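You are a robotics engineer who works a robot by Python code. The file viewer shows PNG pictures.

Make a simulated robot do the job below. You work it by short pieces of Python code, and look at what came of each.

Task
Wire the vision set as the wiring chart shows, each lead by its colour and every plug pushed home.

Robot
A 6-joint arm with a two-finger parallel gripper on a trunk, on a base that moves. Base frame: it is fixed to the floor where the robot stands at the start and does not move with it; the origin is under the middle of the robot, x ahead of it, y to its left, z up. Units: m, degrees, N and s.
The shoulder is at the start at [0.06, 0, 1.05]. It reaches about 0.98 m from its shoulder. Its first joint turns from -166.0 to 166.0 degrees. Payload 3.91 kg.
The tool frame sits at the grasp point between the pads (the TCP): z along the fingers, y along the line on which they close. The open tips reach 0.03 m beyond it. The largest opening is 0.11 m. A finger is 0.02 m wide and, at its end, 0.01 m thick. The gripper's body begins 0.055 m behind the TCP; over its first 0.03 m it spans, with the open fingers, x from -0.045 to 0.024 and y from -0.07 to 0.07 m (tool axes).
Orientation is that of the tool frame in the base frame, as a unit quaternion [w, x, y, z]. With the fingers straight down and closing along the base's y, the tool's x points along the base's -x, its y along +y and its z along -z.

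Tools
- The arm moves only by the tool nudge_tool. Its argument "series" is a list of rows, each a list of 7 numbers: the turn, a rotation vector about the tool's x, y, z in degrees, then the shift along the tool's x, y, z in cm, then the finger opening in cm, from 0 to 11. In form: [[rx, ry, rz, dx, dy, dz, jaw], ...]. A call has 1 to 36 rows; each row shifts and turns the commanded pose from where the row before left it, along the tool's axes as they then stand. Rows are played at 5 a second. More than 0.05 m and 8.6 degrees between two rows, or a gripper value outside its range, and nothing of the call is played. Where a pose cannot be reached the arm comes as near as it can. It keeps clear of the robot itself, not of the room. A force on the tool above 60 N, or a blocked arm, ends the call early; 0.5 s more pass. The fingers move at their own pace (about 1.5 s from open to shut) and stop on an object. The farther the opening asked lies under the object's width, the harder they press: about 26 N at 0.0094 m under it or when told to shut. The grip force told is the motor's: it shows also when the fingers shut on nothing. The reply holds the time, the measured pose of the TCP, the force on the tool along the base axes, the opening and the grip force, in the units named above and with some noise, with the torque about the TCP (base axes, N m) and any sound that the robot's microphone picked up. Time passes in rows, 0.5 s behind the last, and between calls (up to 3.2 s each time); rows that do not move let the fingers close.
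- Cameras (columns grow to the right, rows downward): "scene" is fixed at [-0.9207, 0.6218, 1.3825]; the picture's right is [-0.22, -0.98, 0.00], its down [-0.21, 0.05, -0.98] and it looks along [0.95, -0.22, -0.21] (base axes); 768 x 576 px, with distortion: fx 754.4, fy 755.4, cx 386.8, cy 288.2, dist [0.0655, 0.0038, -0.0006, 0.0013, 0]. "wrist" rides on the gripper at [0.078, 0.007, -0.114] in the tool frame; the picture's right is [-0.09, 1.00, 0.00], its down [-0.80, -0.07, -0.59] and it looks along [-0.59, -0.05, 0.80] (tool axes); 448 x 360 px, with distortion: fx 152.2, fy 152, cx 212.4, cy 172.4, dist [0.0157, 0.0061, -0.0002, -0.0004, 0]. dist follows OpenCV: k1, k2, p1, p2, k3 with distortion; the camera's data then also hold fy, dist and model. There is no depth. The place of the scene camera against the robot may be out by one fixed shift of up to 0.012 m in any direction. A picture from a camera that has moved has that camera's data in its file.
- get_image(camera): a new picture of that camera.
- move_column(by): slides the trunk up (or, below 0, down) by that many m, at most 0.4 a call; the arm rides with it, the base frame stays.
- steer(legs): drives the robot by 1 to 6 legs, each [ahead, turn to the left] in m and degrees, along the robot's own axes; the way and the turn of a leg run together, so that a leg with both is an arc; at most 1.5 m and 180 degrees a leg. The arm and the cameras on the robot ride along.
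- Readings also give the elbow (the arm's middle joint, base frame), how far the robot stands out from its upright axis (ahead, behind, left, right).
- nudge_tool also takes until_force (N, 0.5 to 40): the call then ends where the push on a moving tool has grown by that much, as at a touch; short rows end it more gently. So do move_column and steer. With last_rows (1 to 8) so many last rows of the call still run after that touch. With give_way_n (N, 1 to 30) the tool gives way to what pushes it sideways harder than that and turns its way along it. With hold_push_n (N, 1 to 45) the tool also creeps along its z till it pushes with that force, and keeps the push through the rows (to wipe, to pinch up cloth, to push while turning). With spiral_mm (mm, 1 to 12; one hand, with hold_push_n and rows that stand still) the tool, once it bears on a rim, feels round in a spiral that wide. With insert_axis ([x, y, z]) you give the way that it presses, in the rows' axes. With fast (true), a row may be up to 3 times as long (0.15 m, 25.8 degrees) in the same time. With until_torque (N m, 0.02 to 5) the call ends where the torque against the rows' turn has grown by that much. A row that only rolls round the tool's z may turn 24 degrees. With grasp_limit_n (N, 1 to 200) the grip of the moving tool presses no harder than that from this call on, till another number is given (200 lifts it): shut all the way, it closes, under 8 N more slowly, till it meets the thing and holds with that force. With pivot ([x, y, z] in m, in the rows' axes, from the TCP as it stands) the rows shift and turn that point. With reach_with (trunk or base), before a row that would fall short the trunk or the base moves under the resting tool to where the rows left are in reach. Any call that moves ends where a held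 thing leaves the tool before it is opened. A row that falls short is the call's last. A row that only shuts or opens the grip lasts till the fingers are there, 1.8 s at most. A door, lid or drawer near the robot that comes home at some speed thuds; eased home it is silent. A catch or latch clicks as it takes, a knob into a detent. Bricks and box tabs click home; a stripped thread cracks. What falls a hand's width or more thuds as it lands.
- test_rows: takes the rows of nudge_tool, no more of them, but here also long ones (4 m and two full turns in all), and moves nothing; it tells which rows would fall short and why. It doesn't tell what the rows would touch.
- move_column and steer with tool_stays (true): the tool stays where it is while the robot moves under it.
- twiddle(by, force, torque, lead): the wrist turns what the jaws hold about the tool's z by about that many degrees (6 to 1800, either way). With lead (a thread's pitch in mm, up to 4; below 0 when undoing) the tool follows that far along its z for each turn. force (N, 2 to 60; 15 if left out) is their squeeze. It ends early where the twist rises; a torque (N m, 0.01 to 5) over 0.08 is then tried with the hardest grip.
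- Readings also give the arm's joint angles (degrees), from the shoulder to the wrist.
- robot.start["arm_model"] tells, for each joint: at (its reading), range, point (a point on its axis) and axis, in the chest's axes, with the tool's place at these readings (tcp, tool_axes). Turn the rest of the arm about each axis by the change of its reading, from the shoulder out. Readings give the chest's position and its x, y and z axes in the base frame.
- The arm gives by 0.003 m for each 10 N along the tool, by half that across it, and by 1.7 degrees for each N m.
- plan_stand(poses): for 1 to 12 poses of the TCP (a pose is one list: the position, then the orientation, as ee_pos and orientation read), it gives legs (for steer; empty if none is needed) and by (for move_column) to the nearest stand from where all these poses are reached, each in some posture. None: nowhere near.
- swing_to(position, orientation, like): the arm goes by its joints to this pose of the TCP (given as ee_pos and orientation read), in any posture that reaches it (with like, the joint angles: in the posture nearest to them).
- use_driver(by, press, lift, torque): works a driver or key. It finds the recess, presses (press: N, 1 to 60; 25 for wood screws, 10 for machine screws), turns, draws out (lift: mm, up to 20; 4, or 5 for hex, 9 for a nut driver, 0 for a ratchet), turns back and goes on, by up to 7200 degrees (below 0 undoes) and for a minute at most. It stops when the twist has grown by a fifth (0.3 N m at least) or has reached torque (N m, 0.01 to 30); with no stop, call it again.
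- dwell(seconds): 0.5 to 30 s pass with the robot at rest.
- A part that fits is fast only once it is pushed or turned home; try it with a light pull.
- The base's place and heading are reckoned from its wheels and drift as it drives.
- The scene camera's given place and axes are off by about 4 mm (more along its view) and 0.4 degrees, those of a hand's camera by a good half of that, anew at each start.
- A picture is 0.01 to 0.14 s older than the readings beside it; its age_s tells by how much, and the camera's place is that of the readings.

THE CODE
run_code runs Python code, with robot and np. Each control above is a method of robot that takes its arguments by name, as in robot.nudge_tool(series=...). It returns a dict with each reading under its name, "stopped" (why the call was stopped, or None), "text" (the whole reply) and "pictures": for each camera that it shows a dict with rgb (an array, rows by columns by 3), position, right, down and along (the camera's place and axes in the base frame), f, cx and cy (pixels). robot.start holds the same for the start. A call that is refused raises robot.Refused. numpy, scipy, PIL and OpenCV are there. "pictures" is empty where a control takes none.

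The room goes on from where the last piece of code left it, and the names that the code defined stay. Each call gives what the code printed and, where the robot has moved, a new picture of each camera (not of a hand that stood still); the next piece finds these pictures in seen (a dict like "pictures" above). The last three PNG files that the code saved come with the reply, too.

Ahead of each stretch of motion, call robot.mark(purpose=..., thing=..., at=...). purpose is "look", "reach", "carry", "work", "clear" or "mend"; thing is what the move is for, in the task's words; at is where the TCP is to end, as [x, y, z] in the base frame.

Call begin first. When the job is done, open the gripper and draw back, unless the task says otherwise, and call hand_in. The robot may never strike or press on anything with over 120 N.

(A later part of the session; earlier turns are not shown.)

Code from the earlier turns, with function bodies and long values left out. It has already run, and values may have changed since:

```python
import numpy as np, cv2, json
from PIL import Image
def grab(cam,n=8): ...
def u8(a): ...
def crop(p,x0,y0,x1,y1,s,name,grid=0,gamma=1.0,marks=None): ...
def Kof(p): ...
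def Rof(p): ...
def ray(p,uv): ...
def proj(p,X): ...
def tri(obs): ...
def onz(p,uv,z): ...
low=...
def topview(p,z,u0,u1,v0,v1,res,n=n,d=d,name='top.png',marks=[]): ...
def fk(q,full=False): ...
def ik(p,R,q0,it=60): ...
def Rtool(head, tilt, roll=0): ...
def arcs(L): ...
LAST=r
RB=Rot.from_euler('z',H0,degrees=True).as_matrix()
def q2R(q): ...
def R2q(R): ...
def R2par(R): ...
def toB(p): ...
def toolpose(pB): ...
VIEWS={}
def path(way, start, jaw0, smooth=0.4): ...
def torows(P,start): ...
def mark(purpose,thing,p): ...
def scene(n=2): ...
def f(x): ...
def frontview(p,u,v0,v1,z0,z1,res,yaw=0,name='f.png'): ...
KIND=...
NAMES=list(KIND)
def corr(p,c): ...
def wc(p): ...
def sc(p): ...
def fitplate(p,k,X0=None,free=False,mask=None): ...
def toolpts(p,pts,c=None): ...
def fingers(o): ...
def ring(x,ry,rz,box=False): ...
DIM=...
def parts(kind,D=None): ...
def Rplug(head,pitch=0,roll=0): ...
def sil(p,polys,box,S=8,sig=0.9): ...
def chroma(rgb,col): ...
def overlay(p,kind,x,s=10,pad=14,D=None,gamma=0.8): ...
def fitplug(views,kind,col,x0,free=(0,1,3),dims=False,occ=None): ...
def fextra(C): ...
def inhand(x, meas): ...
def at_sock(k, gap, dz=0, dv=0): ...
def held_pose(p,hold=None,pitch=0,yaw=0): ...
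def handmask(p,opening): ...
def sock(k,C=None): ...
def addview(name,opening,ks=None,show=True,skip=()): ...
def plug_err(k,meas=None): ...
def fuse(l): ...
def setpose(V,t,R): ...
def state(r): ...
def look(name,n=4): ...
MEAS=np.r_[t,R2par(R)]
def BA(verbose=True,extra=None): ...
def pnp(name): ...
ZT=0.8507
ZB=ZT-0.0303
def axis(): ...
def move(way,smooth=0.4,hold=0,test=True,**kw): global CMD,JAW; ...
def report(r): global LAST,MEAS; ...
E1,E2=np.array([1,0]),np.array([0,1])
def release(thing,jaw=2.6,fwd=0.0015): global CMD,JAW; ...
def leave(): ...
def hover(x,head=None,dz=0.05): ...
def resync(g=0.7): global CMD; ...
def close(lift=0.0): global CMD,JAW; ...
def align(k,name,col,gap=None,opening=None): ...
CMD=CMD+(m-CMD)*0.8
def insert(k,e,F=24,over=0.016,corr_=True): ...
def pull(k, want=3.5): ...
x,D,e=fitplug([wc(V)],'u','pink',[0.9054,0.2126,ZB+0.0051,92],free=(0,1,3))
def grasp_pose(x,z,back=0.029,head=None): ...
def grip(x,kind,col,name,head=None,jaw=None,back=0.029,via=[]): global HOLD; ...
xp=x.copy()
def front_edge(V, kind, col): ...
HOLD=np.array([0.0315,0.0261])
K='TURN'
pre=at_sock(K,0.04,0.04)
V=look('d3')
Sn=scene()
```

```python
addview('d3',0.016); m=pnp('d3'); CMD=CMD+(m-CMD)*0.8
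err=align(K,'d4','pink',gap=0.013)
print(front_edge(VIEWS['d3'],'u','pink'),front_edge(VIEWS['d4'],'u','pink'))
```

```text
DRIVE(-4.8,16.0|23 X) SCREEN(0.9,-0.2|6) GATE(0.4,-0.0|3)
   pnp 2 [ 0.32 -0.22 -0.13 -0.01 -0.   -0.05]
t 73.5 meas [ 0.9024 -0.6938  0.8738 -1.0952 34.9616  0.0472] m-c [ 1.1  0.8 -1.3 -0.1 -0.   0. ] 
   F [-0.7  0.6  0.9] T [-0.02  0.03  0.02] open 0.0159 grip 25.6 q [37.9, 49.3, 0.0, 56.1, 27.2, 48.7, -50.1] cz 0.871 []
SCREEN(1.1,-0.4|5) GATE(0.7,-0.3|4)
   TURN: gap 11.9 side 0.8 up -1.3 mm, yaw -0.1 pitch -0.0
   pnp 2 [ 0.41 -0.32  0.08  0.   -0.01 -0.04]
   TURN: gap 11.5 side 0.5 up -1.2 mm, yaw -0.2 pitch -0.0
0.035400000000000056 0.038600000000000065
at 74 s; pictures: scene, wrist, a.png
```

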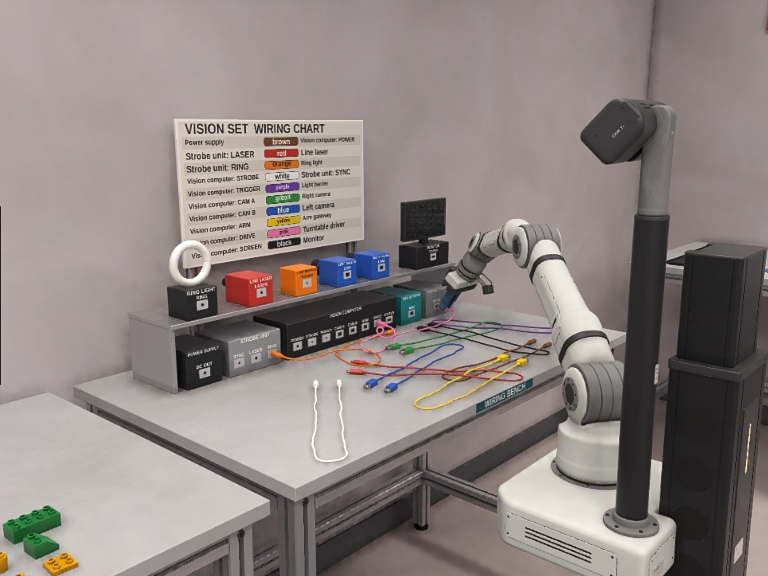

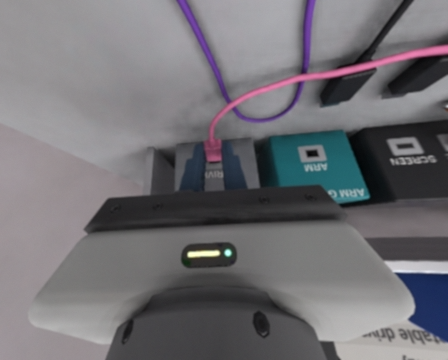

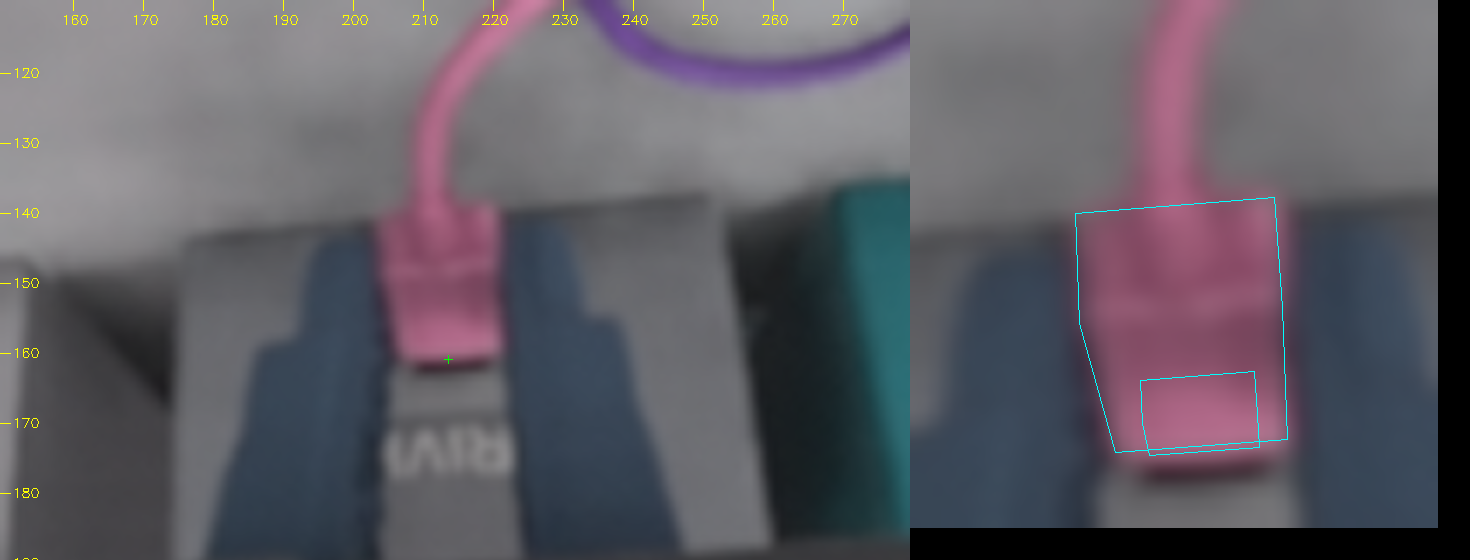

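```python
err[1]=0.2
insert(K,err)
def pull(k,want=4.0):
    Fu=(RB.T@np.array(LAST['wrist_force']))[0]; d_=np.clip((want-Fu)/2.0e3,0.0005,0.007)
    r=move([(CMD-axis()*d_,0,0.012)],smooth=0.2,hold=2,test=False); e=plug_err(k); print('   PULL %.1f N'%(RB.T@np.array(r['mean force']))[0])
if LAST.get('heard') and 'snap' in LAST['heard']: pull(K)
Sn=scene(4); topview(sc(Sn),ZB+0.004,0.6,1.0,-0.8,0.0,0.0005,n=E1,d=E2,name='b.png');
```

```text
t 76.8 meas [ 0.9128 -0.6943  0.8753 -1.2827 33.7403  0.264 ] m-c [ 0.   0.8 -1.  -0.3 -1.3  0.3] 
   F [-5.6  0.7  1.9] T [ 0.04  0.19 -0.04] open 0.0159 grip 26.1 q [37.3, 51.7, 0.0, 51.0, 24.8, 51.8, -46.9] cz 0.871 ['heard: snap', 'stopped in row 13: the force on the tool changed by as much as was asked; the commanded pose now lies on the r']
   heard: snap
   TURN: gap 2.1 side 0.5 up -0.5 mm, yaw -0.3 pitch -1.3
t 77.8 meas [ 0.9111 -0.6945  0.8748 -1.0653 35.5065  0.0843] m-c [ 3.1  0.5 -1.5 -0.1  0.5  0.1] 
   F [ 6.2 -1.1  1. ] T [-0.05 -0.17 -0.1 ] open 0.0159 grip 26.4 q [37.6, 50.5, 0.0, 53.8, 27.2, 49.2, -49.5] cz 0.871 ['mean force: [5.84, 2.49, 0.73]']
   TURN: gap 3.0 side 0.3 up 0.0 mm, yaw -0.1 pitch 0.5
   PULL 6.2 N
at 78 s; pictures: scene, wrist, b.png
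```

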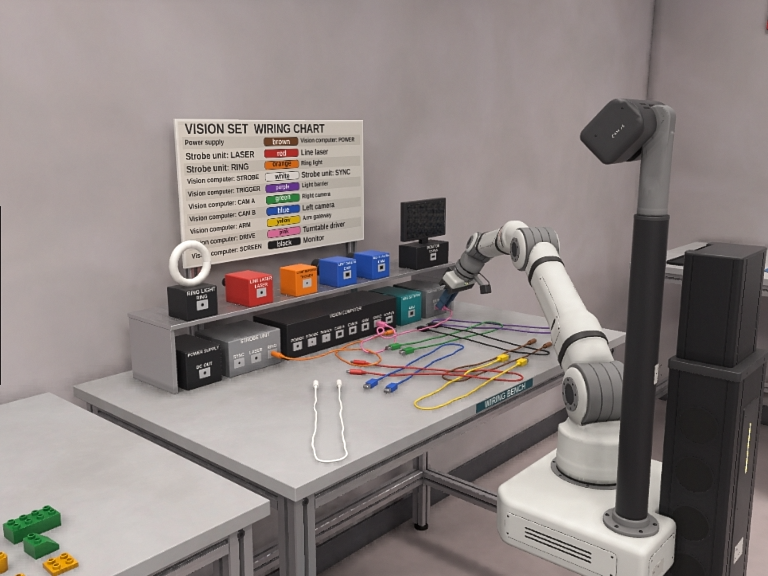

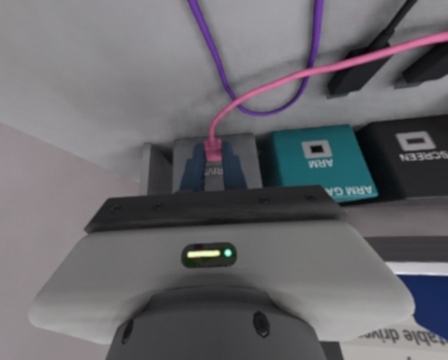

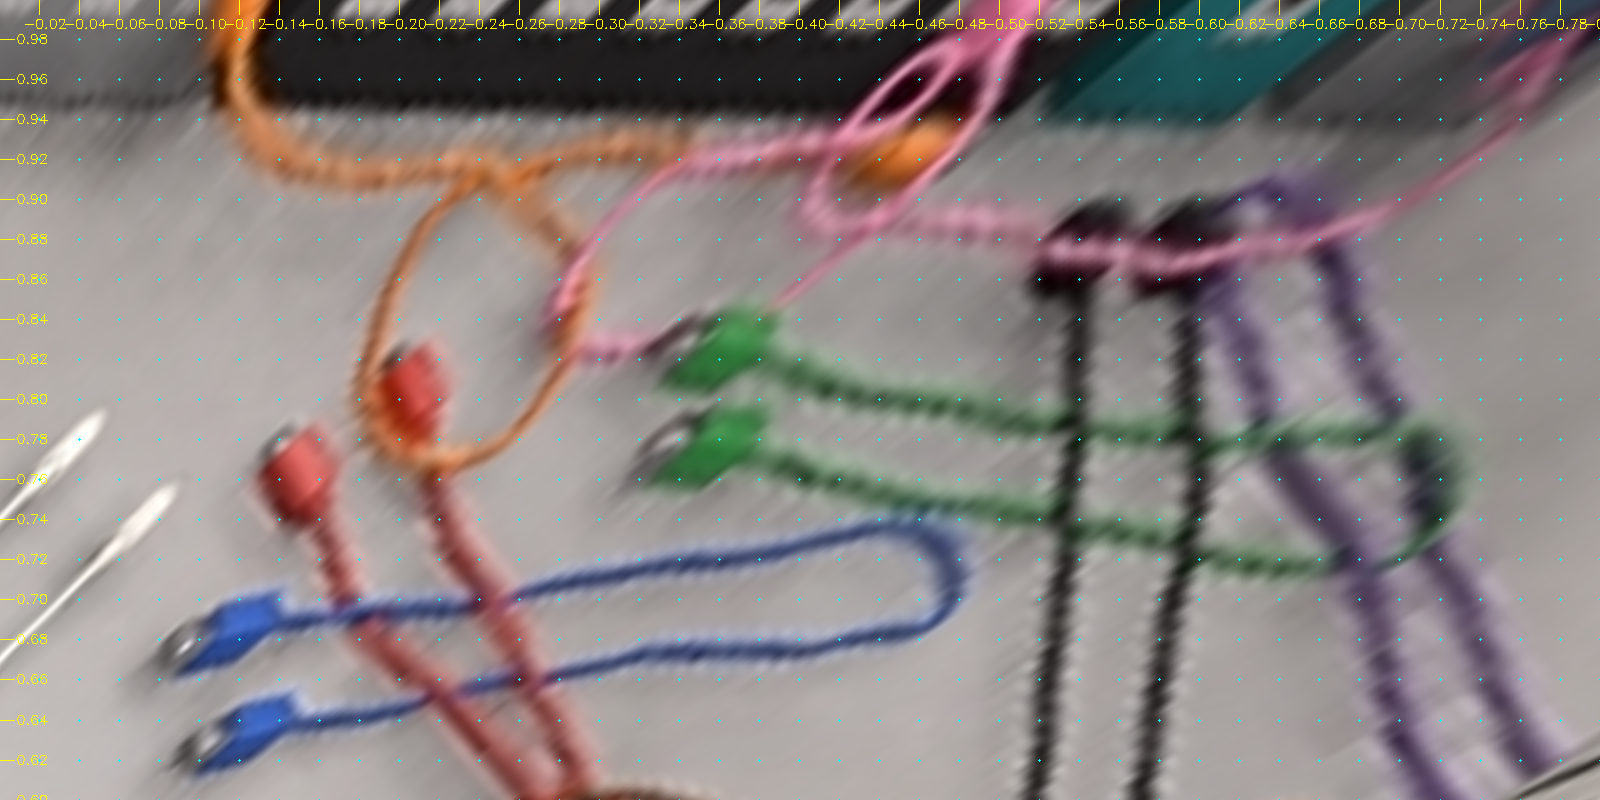

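```python
vs=[wc(VIEWS[a]) for a in('a2','c3','c4')]
DIM['h'].update(L=.026,w=.019,h=.011,tip=.008)
xL,D,e=fitplug(vs,'h','black',[0.888,-0.53,ZB+0.0055,0],free=(0,1,3),dims=True); print(xL,D)
xR,D2,e=fitplug(vs[:2],'h','black',[0.888,-0.585,ZB+0.0055,0],free=(0,1,3),dims=True); print(xR,D2)
Image.fromarray(np.hstack([overlay(p,'h',xL,D=D) for p in vs])).save('b.png')
release('pink plug',jaw=2.9,fwd=0.0025)
h=hover(xL); mark('reach','black plug',h)
r=move([leave(),(h+[0,-0.05,0.025,0,0,0],3.5,0.15),(h,3.5,0.12)])
V=look('e1'); addview('e1',0.035,skip=('DRIVE','TURN'))
x,_,e=fitplug([wc(V)],'h','black',xL,free=(0,1,3)); print(x)
crop(V,100,0,400,200,5,'c.png',20,marks=[proj(wc(V),xL[:3])]);
```

```text
[ 0.8865 -0.5337  0.8259  2.6509  0.      0.    ] {'L': np.float64(0.02791016488280446), 'w': np.float64(0.020276861042110877), 'h': np.float64(0.011839590858726526), 'tip': 0.008, 'tw': 0.014, 'th': 0.0045}
[ 0.8872 -0.5857  0.8259  5.5682  0.      0.    ] {'L': np.float64(0.027018883880905363), 'w': np.float64(0.02125854672176161), 'h': np.float64(0.0117935925102341), 'tip': 0.008, 'tw': 0.014, 'th': 0.0045}
t 78.5 meas [ 0.9113 -0.6947  0.8756 -1.1121 34.7144  0.1948] m-c [ 0.8  0.3 -0.7 -0.1 -0.3  0.2] 
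   F [ 0.6  0.3 -0.2] T [-0.03 -0.   -0.01] open 0.0287 grip 0.1 q [37.5, 51.0, 0.0, 52.5, 26.1, 50.4, -48.3] cz 0.871 []
t 81.3 meas [ 0.8586 -0.5348  0.9008  2.9658 35.0054 -0.0066] m-c [ 1.1  0.2 -0.6  0.3  0.  -0. ] 
   F [ 0.3  0.2 -0.3] T [-0.02  0.    0.  ] open 0.0347 grip 0.2 q [28.7, 29.1, 0.0, 87.7, 30.5, 36.3, -52.1] cz 0.871 []
TRIGGER(0.0,0.4|6) CAMA(0.0,0.2|4) CAMB(0.1,0.1|5) ARM(0.2,0.0|5)
[ 0.8834 -0.537   0.8259 -0.053   0.      0.    ]
at 81 s; pictures: scene, wrist, b.png, c.png
```

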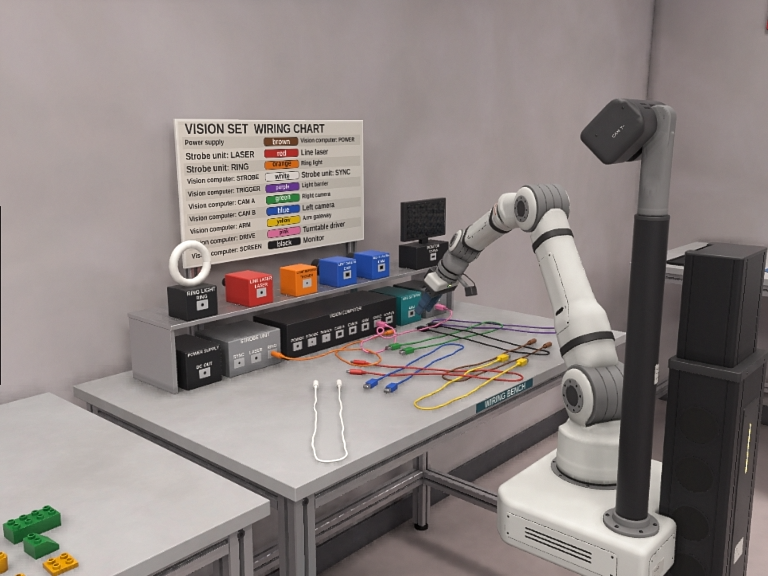

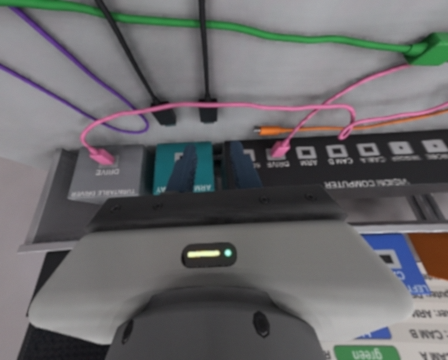

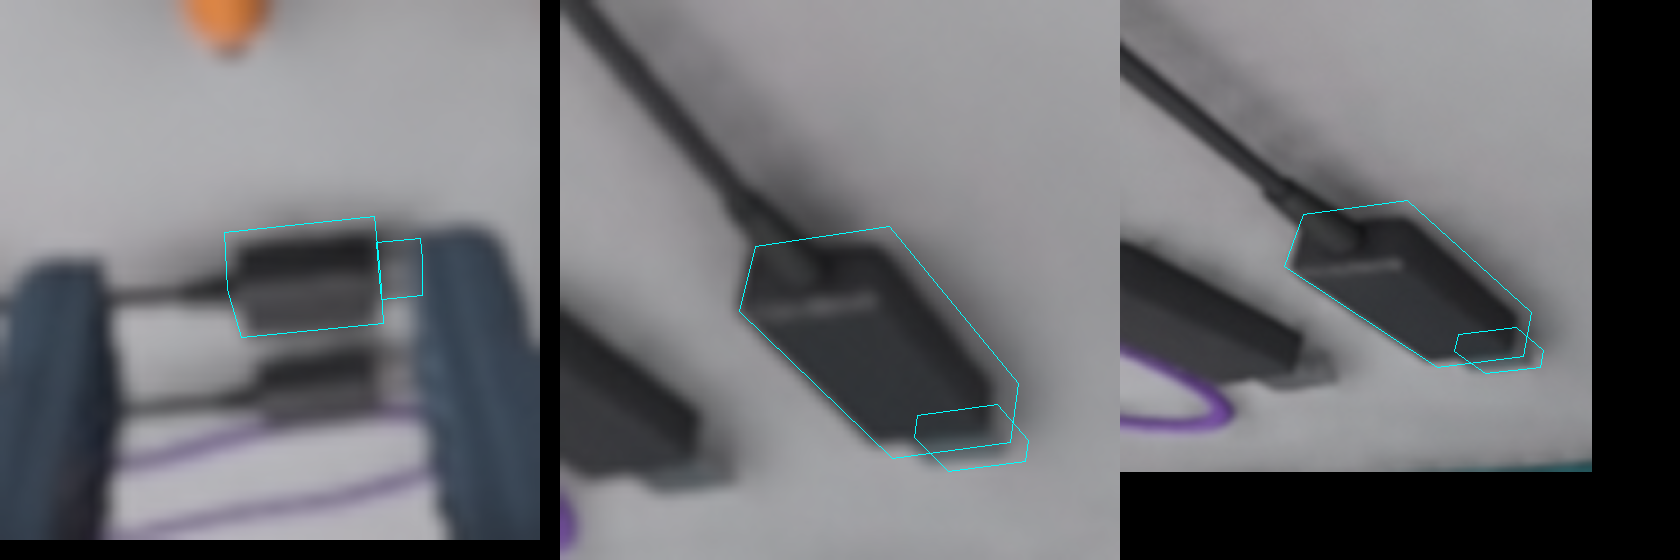

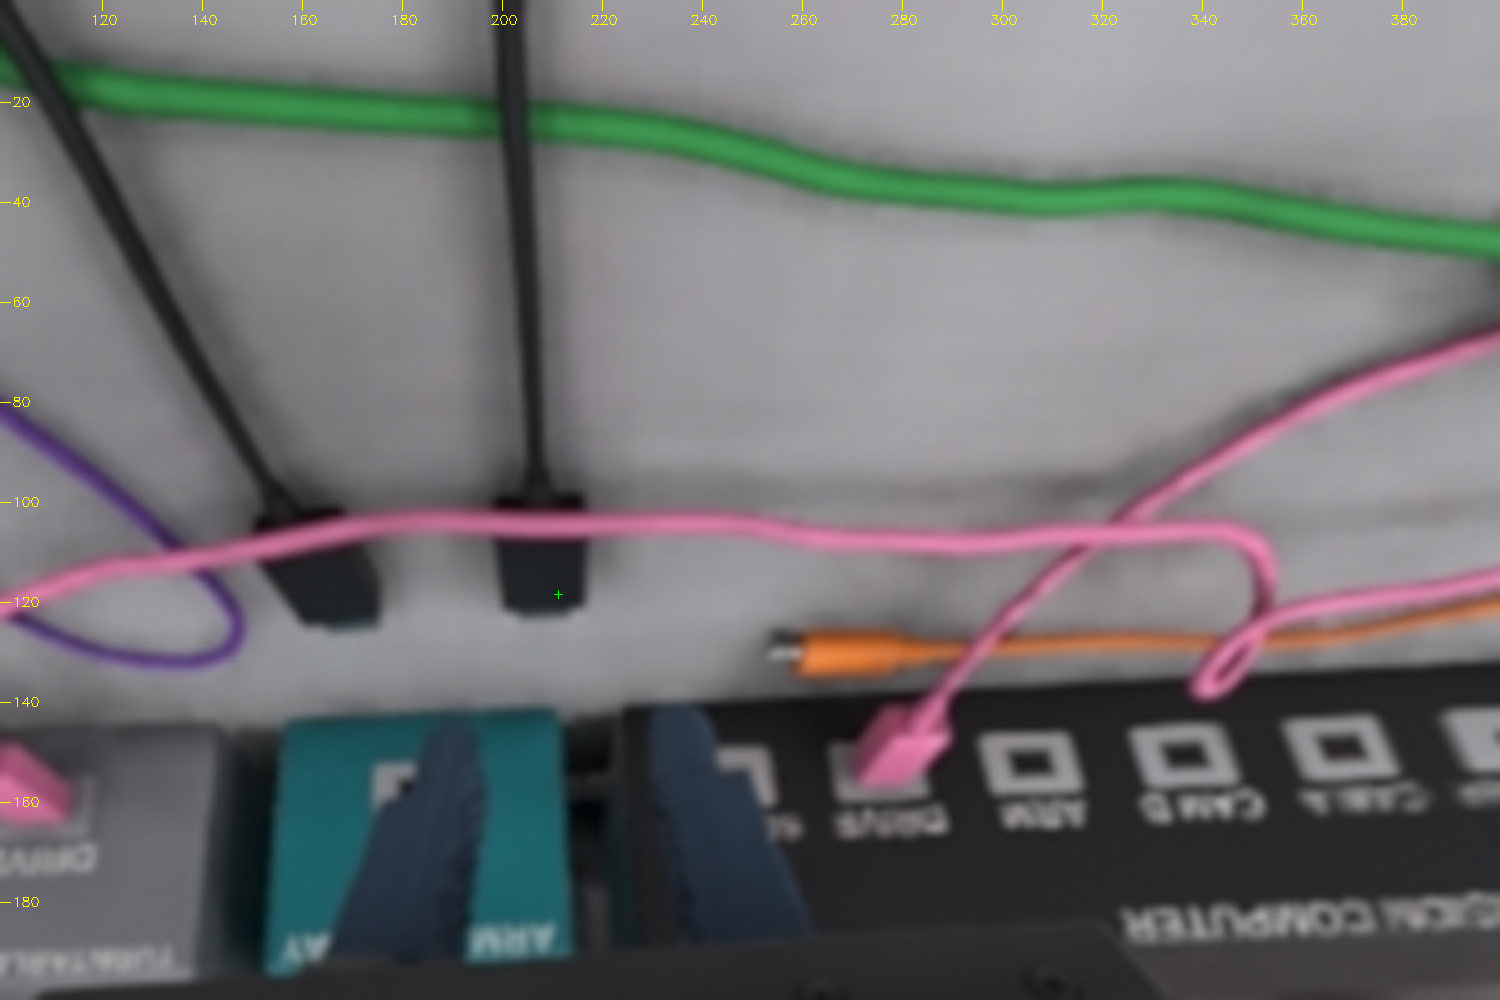

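```python
W=wc(VIEWS['e1'])
for nm,uv,z in [('front top',[(200.3,121.2),(216.5,120.4)],ZB+0.0098),('rear bottom',[(199,99.5),(216.3,98.5)],ZB),('pink',[(190,104),(208,104.3),(228,104),(165,106.5)],ZB+0.012),('R front top',[(160,124.5),(175.3,123.5)],ZB+0.0098),('R rear bottom',[(151,102.5),(168,101.3)],ZB)]:
    print(nm,onz(W,uv,z).round(4).tolist())
# earlier side view for the plug's section
W3=wc(VIEWS['c3']); crop(W3,85,68,140,115,20,'a.png',10,gamma=0.5)
crop(W,190,88,228,130,22,'b.png',10,gamma=0.5);
```

```text
front top [[0.8854, -0.5469, 0.8302], [0.8855, -0.5272, 0.8302]]
rear bottom [[0.8615, -0.5458, 0.8204], [0.8614, -0.527, 0.8204]]
pink [[0.8545, -0.5545, 0.8324], [0.8562, -0.5363, 0.8324], [0.8572, -0.5156, 0.8324], [0.8562, -0.5805, 0.8324]]
R front top [[0.8877, -0.5967, 0.8302], [0.8873, -0.5778, 0.8302]]
R rear bottom [[0.8624, -0.5982, 0.8204], [0.8619, -0.5796, 0.8204]]
at 81 s; pictures: a.png, b.png
```

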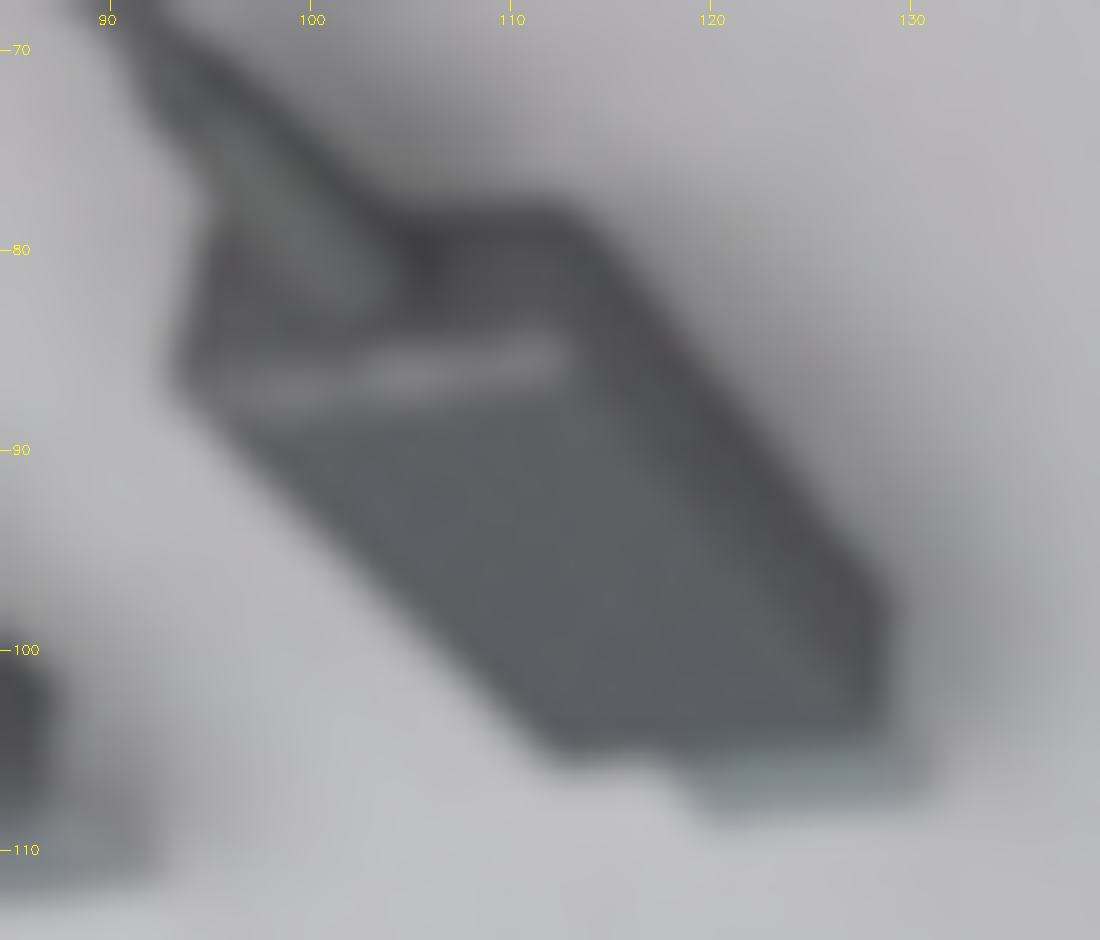

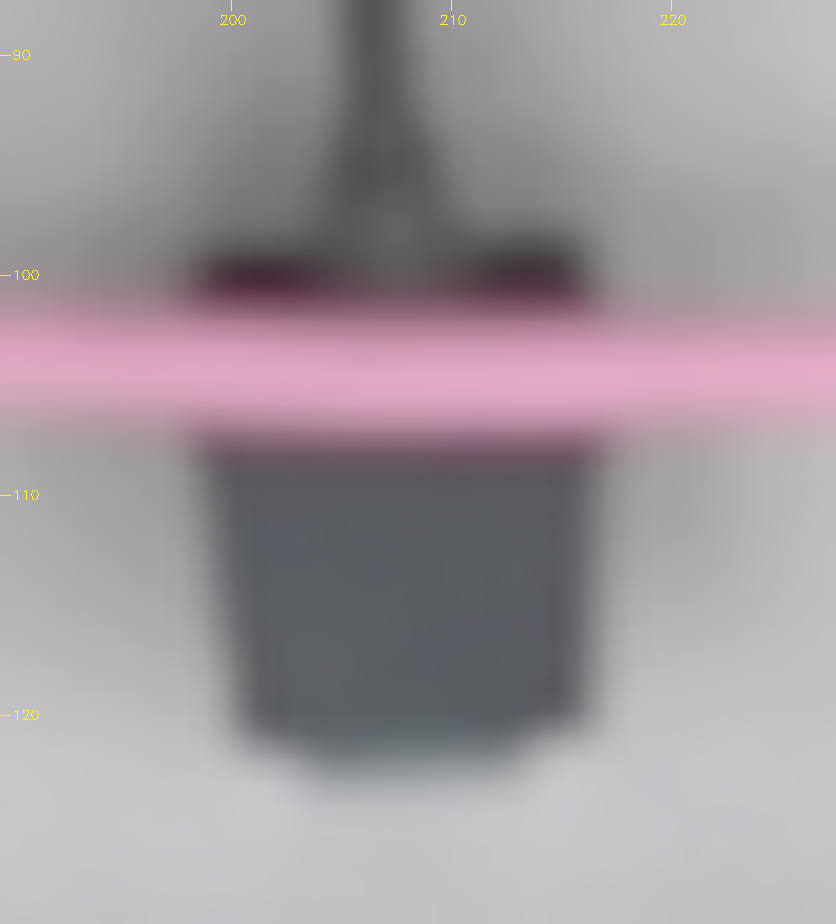

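```python
b=onz(W3,(112.7,77.8),ZB); dd=ray(W3,(113,86.0)); t=W3['position']+dd*(b[0]-W3['position'][0])/dd[0]; print(b,t,t[2]-ZB)
DIM['h'].update(L=.024,w=.019,h=.0098,tip=.007,tw=.0125,th=.004)
xp=np.array([0.8855,-0.5368,ZB+0.0049,-1.0,0,0]); resync(0.85)
def grip(x,kind,col,name,head=None,jaw=None,back=0.029,fwd=0.0,side=0.0):
    global HOLD
    jaw=jaw or DIM[kind]['w']*100+1.5
    g=grasp_pose(x,ZT+0.0010,back,head); mark('reach',col+' plug',g); a=np.radians(g[3]); ef=np.array([np.cos(a),np.sin(a),0,0,0,0]); es=np.array([-np.sin(a),np.cos(a),0,0,0,0])
    way=[(g+ef*fwd+es*side+[0,0,0.014,0,0,0],jaw,0.07)]+([(g+ef*fwd+es*side+[0,0,0.003,0,0,0],jaw,0.03)] if fwd or side else [])+[(g,jaw,0.025)]
    r=move(way); m1=MEAS.copy()
    F=RB.T@np.array(r['wrist_force'])
    if F[2]>5: print('PRESSING',F); return None
    return finish_grip(x,kind,col,name,head,back,m1)
def finish_grip(x,kind,col,name,head,back,m1):
    global HOLD
    close(); V=look(name); m=(m1+MEAS+CMD)/3
    HOLD=inhand(x,m) if head is None else np.array([back,m[2]-x[2]])
    print('HOLD',HOLD)
    Sn=scene(); Image.fromarray(np.hstack([overlay(wc(V),kind,held_pose(V)),overlay(sc(Sn),kind,held_pose(V)),crop(V,152,80,272,200,4.67,None,gamma=0.7)[:560]])).save('a.png'); return V
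V=grip(xp,'h','black','e2',jaw=3.2,back=0.0285,fwd=0.005)
```

```text
[ 0.8605 -0.5286  0.8204] [ 0.8605 -0.5267  0.8311] 0.010729775836673117
t 83.3 meas [ 0.8567 -0.5366  0.8516 -1.1186 34.9753 -0.0151] m-c [-0.3 -0.3 -0.1 -0.1 -0.  -0. ] 
   F [-0.5 -0.6  0.7] T [ 0.   -0.03 -0.01] open 0.0319 grip 0.0 q [28.2, 31.5, 0.0, 92.1, 33.1, 28.5, -52.4] cz 0.871 []
t 84.0 meas [ 0.857  -0.5369  0.8512 -1.0992 34.9567 -0.0448] m-c [ 0.  -0.6 -0.5 -0.1 -0.  -0. ] 
   F [-0.1  0.1  0.6] T [-0.02 -0.05  0.01] open 0.0201 grip 25.9 q [28.2, 31.6, 0.0, 92.0, 33.0, 28.5, -52.4] cz 0.871 ['mean force: [-0.04, 0.1, 0.32]']
HOLD [0.0286 0.0262]
at 84 s; pictures: scene, wrist, a.png
```

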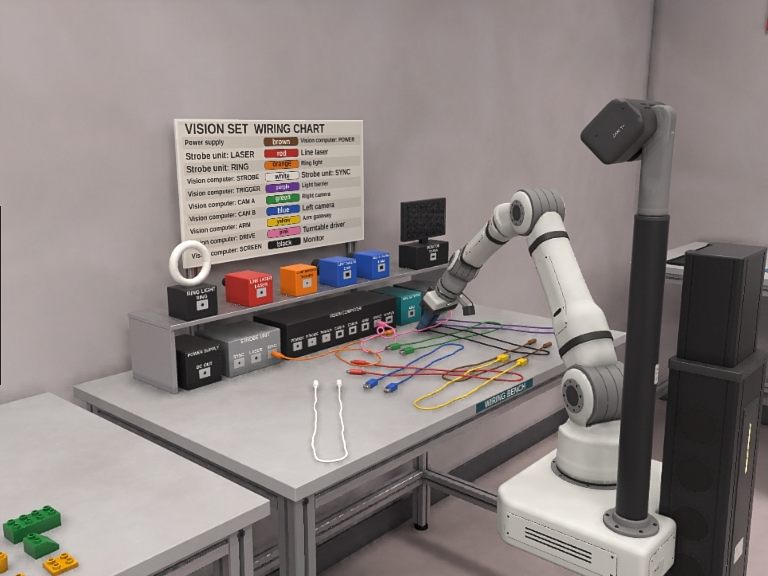

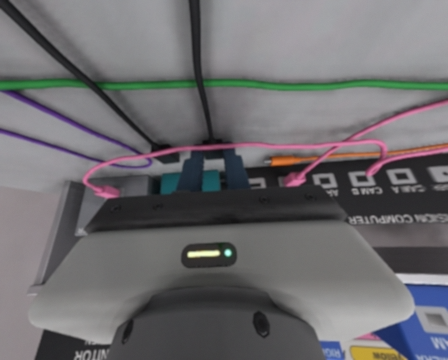

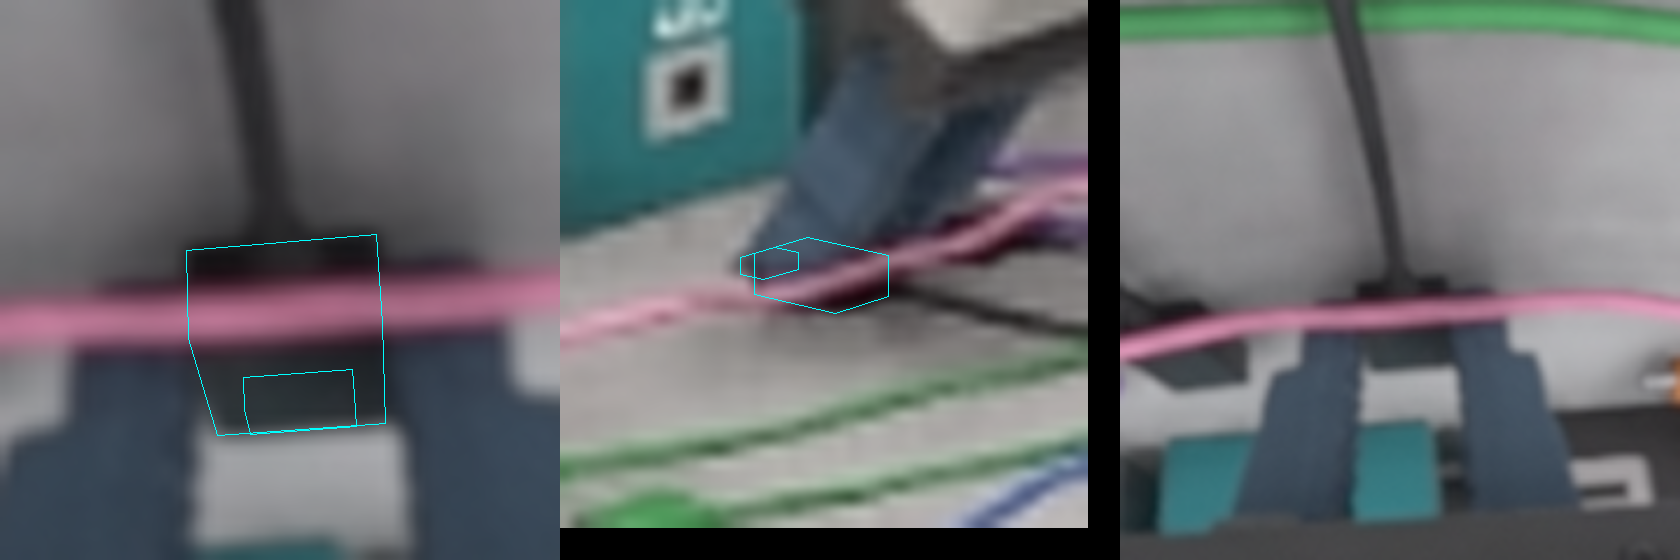

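```python
PLUGGED=['S_RING','DRIVE','TURN']
def check(k,name):
    V=look(name); addview(name,LAST['opening'],skip=PLUGGED+[k]); plug_err(k); m=pnp(name); e=plug_err(k,m)
    a=crop(V,150,110,280,195,7,None,10,gamma=0.7,marks=[proj(wc(V),sock(j)) for j in NAMES])
    o=overlay(wc(V),KIND[k],held_pose(V),pad=8,gamma=0.7)
    Image.fromarray(np.hstack([a[:560],o])).save('a.png'); return e
def carry(k,name,thing,way,gap=None):
    gap=gap or DIM[KIND[k]]['tip']+0.005
    mark('carry',thing,at_sock(k,gap))
    r=move(way+[(at_sock(k,gap+0.010,0.003),0,0.09),(at_sock(k,gap),0,0.025)])
    return check(k,name)
K='SCREEN'; HOLD[1]-=0.0002
err=carry(K,'e3','black plug to vision computer SCREEN',[(CMD+[0.003,0.003,0.028,0,0,0],0,0.07)])
```

```text
t 86.4 meas [ 0.9086 -0.4828  0.8742 -1.1101 34.9095 -0.0076] m-c [-0.2  0.1 -0.7 -0.1 -0.1 -0. ] 
   F [-0.3 -0.3 -0.8] T [-0.01  0.02 -0.02] open 0.02 grip 25.8 q [21.3, 33.4, 0.0, 84.9, 22.8, 30.5, -36.6] cz 0.871 []
CAMA(1.1,-0.7|5) CAMB(1.0,-0.1|17 X) ARM(0.9,-0.7|4) GATE(0.3,-0.6|3)
   SCREEN: gap 12.3 side -0.0 up -0.8 mm, yaw -0.1 pitch -0.1
   pnp 3 [ 0.41 -0.55  0.42  0.   -0.01 -0.03]
   SCREEN: gap 11.8 side -0.6 up -0.4 mm, yaw -0.2 pitch -0.1
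at 86 s; pictures: scene, wrist, a.png
```

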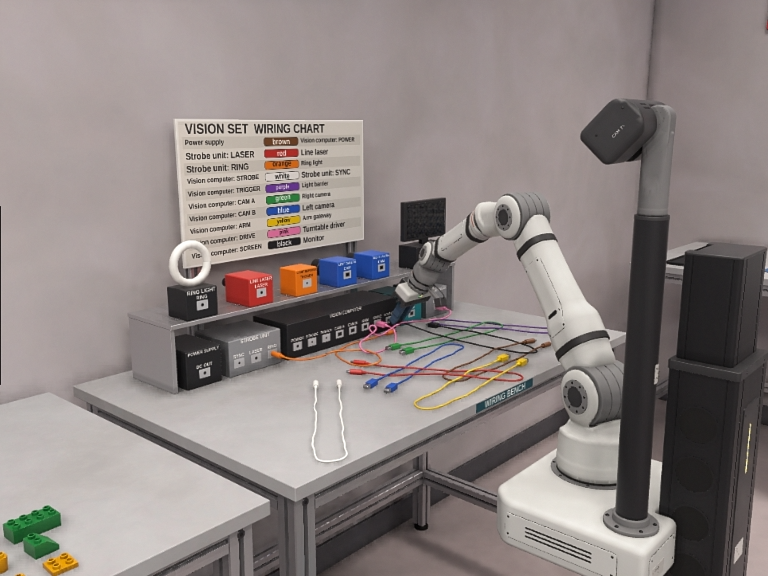

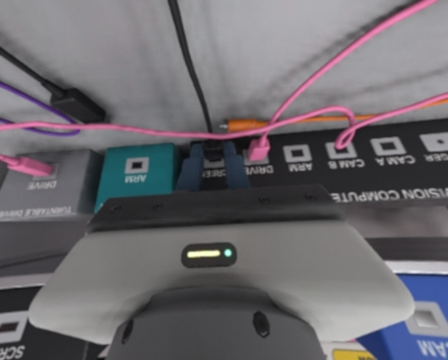

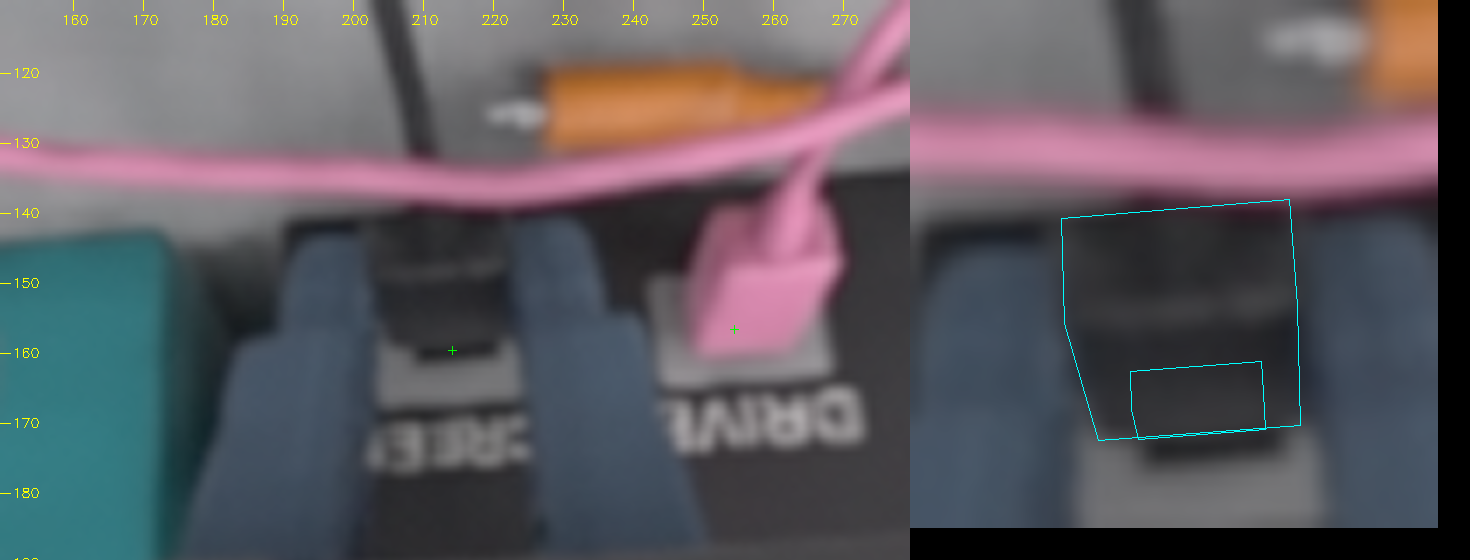

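```python
def pull(k,want=3.5):
    Fu=(RB.T@np.array(LAST['wrist_force']))[0]; d_=np.clip((want-Fu)/2.1e3,0.0005,0.007)
    r=move([(CMD-axis()*d_,0,0.012)],smooth=0.2,hold=2,test=False); e=plug_err(k); f=(RB.T@np.array(r['mean force']))[0]; print('   PULL %.1f N'%f); return f
def seat(k,e,**kw):
    insert(k,e,**kw)
    if LAST.get('heard') and 'snap' in LAST['heard']:
        pull(k); PLUGGED.append(k); return True
    return False
ok=seat(K,err)
if ok:
    release('black plug',jaw=3.1,fwd=0.002)
    h=hover([0.8875,-0.5875,0,3]); mark('reach','second black plug',h)
    r=move([leave(),(h+[0,0.03,0.015,0,0,0],3.3,0.12),(h,3.3,0.1)])
    V=look('f1'); addview('f1',0.033,skip=PLUGGED)
    crop(V,100,40,400,200,5,'c.png',20,gamma=0.8);
```

```text
t 89.4 meas [ 0.9195 -0.4824  0.8752 -1.0874 34.2578  0.0817] m-c [ 0.   0.2 -0.1 -0.1 -0.7  0.1] 
   F [-4.9  0.7  1.2] T [ 0.02  0.07 -0.02] open 0.02 grip 26.2 q [20.8, 35.0, 0.0, 81.8, 20.9, 32.3, -34.3] cz 0.8711 ['heard: snap', 'stopped in row 13: the force on the tool changed by as much as was asked; the commanded pose now lies on the r']
   heard: snap
   SCREEN: gap 1.7 side 0.7 up -0.1 mm, yaw -0.1 pitch -0.7
t 90.5 meas [ 0.9189 -0.4819  0.8746 -1.3185 35.241  -0.0549] m-c [ 3.3  0.6 -0.8 -0.3  0.2 -0.1] 
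   F [ 2.9 -3.2  0.2] T [-0.07 -0.16 -0.13] open 0.02 grip 25.9 q [20.8, 34.5, 0.0, 83.0, 21.9, 30.6, -35.1] cz 0.871 ['mean force: [3.49, -1.22, 0.67]']
   SCREEN: gap 1.9 side 1.0 up -0.3 mm, yaw -0.3 pitch 0.2
   PULL 2.1 N
t 91.5 meas [ 0.9203 -0.4815  0.8752 -1.096  35.0602 -0.0296] m-c [ 2.8  1.  -0.1 -0.1  0.1 -0. ] 
   F [ 0.5 -0.4 -0.7] T [-0.   -0.02  0.04] open 0.0308 grip 0.0 q [20.7, 34.7, 0.0, 82.5, 21.8, 31.2, -35.1] cz 0.871 []
t 94.3 meas [ 0.8613 -0.5893  0.9016  2.9906 35.078   0.1487] m-c [ 2.7 -0.3  0.2 -0.   0.1  0.1] 
   F [-0.6 -0.2 -0.4] T [-0.01 -0.03  0.  ] open 0.0324 grip 0.0 q [33.1, 33.4, 0.0, 80.5, 31.3, 40.9, -55.4] cz 0.871 []
CAMA(0.6,-0.0|8 X) CAMB(0.7,0.1|14 X) ARM(0.3,0.1|10 X)
at 94 s; pictures: scene, wrist, c.png
```

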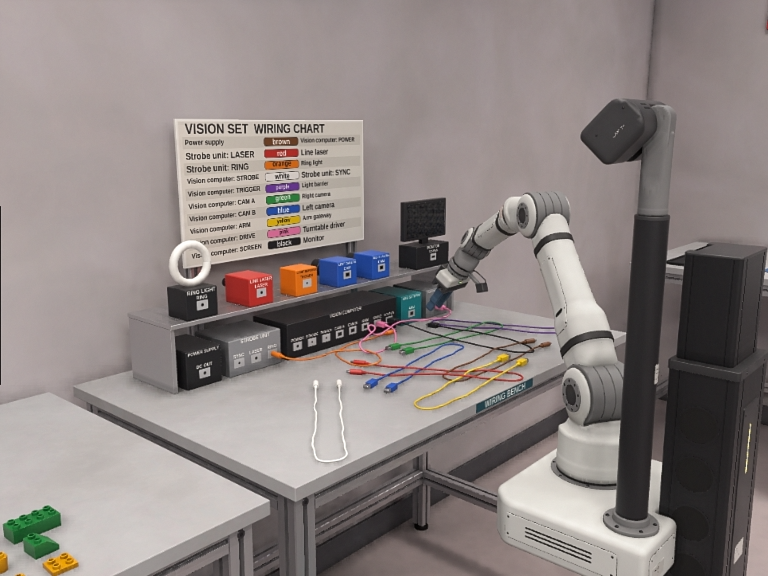

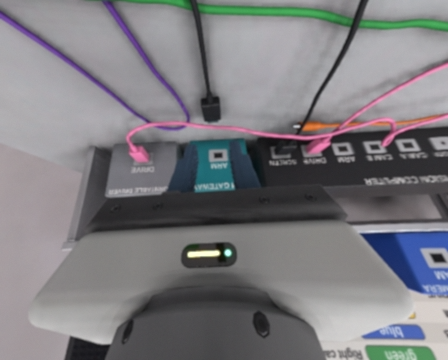

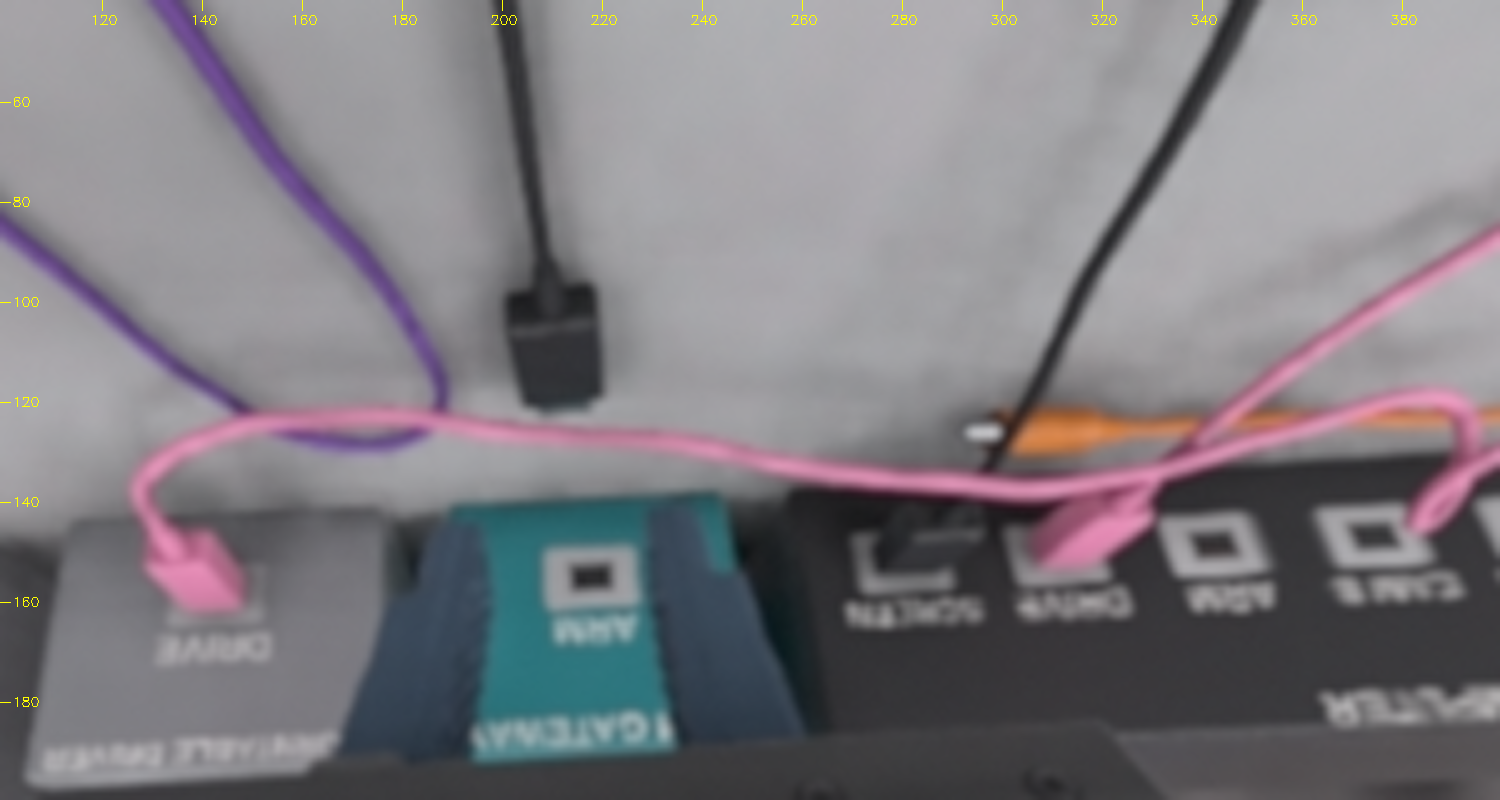

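```python
W=wc(VIEWS['f1']); Sn=scene(4); Sc=sc(Sn)
for nm,uv,z in [('front top',[(203.5,121.0),(220,119.3)],ZB+0.0098),('rear bottom',[(200.8,98.3),(218.8,96.3)],ZB)]: print(nm,onz(W,uv,z).round(4).tolist())
zs=np.arange(0.825,0.87,0.01); pts=np.array([onz(W,(212,126.3),z) for z in zs]); print(pts)
crop(Sn,385,290,465,345,16,'b.png',10,marks=proj(Sc,pts));
```

```text
front top [[0.8891, -0.5973, 0.8302], [0.8876, -0.5772, 0.8302]]
rear bottom [[0.8636, -0.598, 0.8204], [0.8622, -0.5786, 0.8204]]
[[ 0.9081 -0.5871  0.825 ]
 [ 0.894  -0.5873  0.835 ]
 [ 0.8799 -0.5875  0.845 ]
 [ 0.8657 -0.5878  0.855 ]
 [ 0.8516 -0.588   0.865 ]]
at 94 s; pictures: b.png
```

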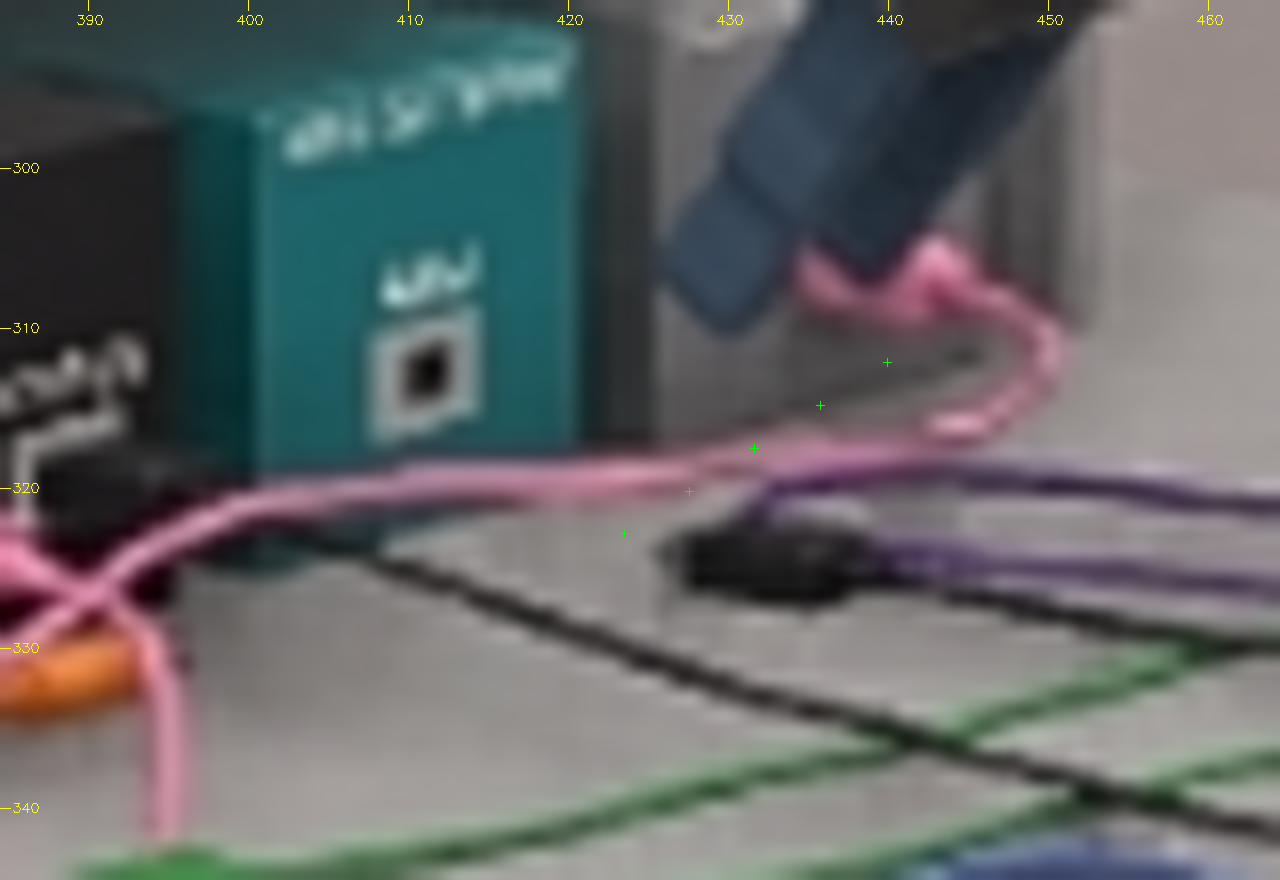

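```python
xp=np.array([0.8881,-0.5873,ZB+0.0049,3.2,0,0]); resync(0.85)
V=grip(xp,'h','black','f2',jaw=3.2,back=0.0285,fwd=-0.012)
```

```text
t 96.7 meas [ 0.8609 -0.5883  0.8515  2.9341 35.0419  0.1816] m-c [ 1.3  0.6 -0.2 -0.3  0.   0.2] 
   F [-0.1  0.6 -0.9] T [0.02 0.01 0.03] open 0.0324 grip 0.1 q [33.1, 36.0, 0.0, 84.2, 35.6, 35.7, -60.8] cz 0.871 []
t 97.4 meas [ 0.86   -0.5895  0.8511  2.9522 35.0846  0.1653] m-c [ 0.4 -0.6 -0.6 -0.2  0.1  0.2] 
   F [-0.1  0.1 -1.1] T [ 0.    0.   -0.02] open 0.0198 grip 26.2 q [33.2, 36.0, 0.0, 84.2, 35.7, 35.7, -61.0] cz 0.871 ['mean force: [-0.11, -0.07, 0.08]']
HOLD [0.0279 0.0261]
at 97 s; pictures: scene, wrist, a.png
```

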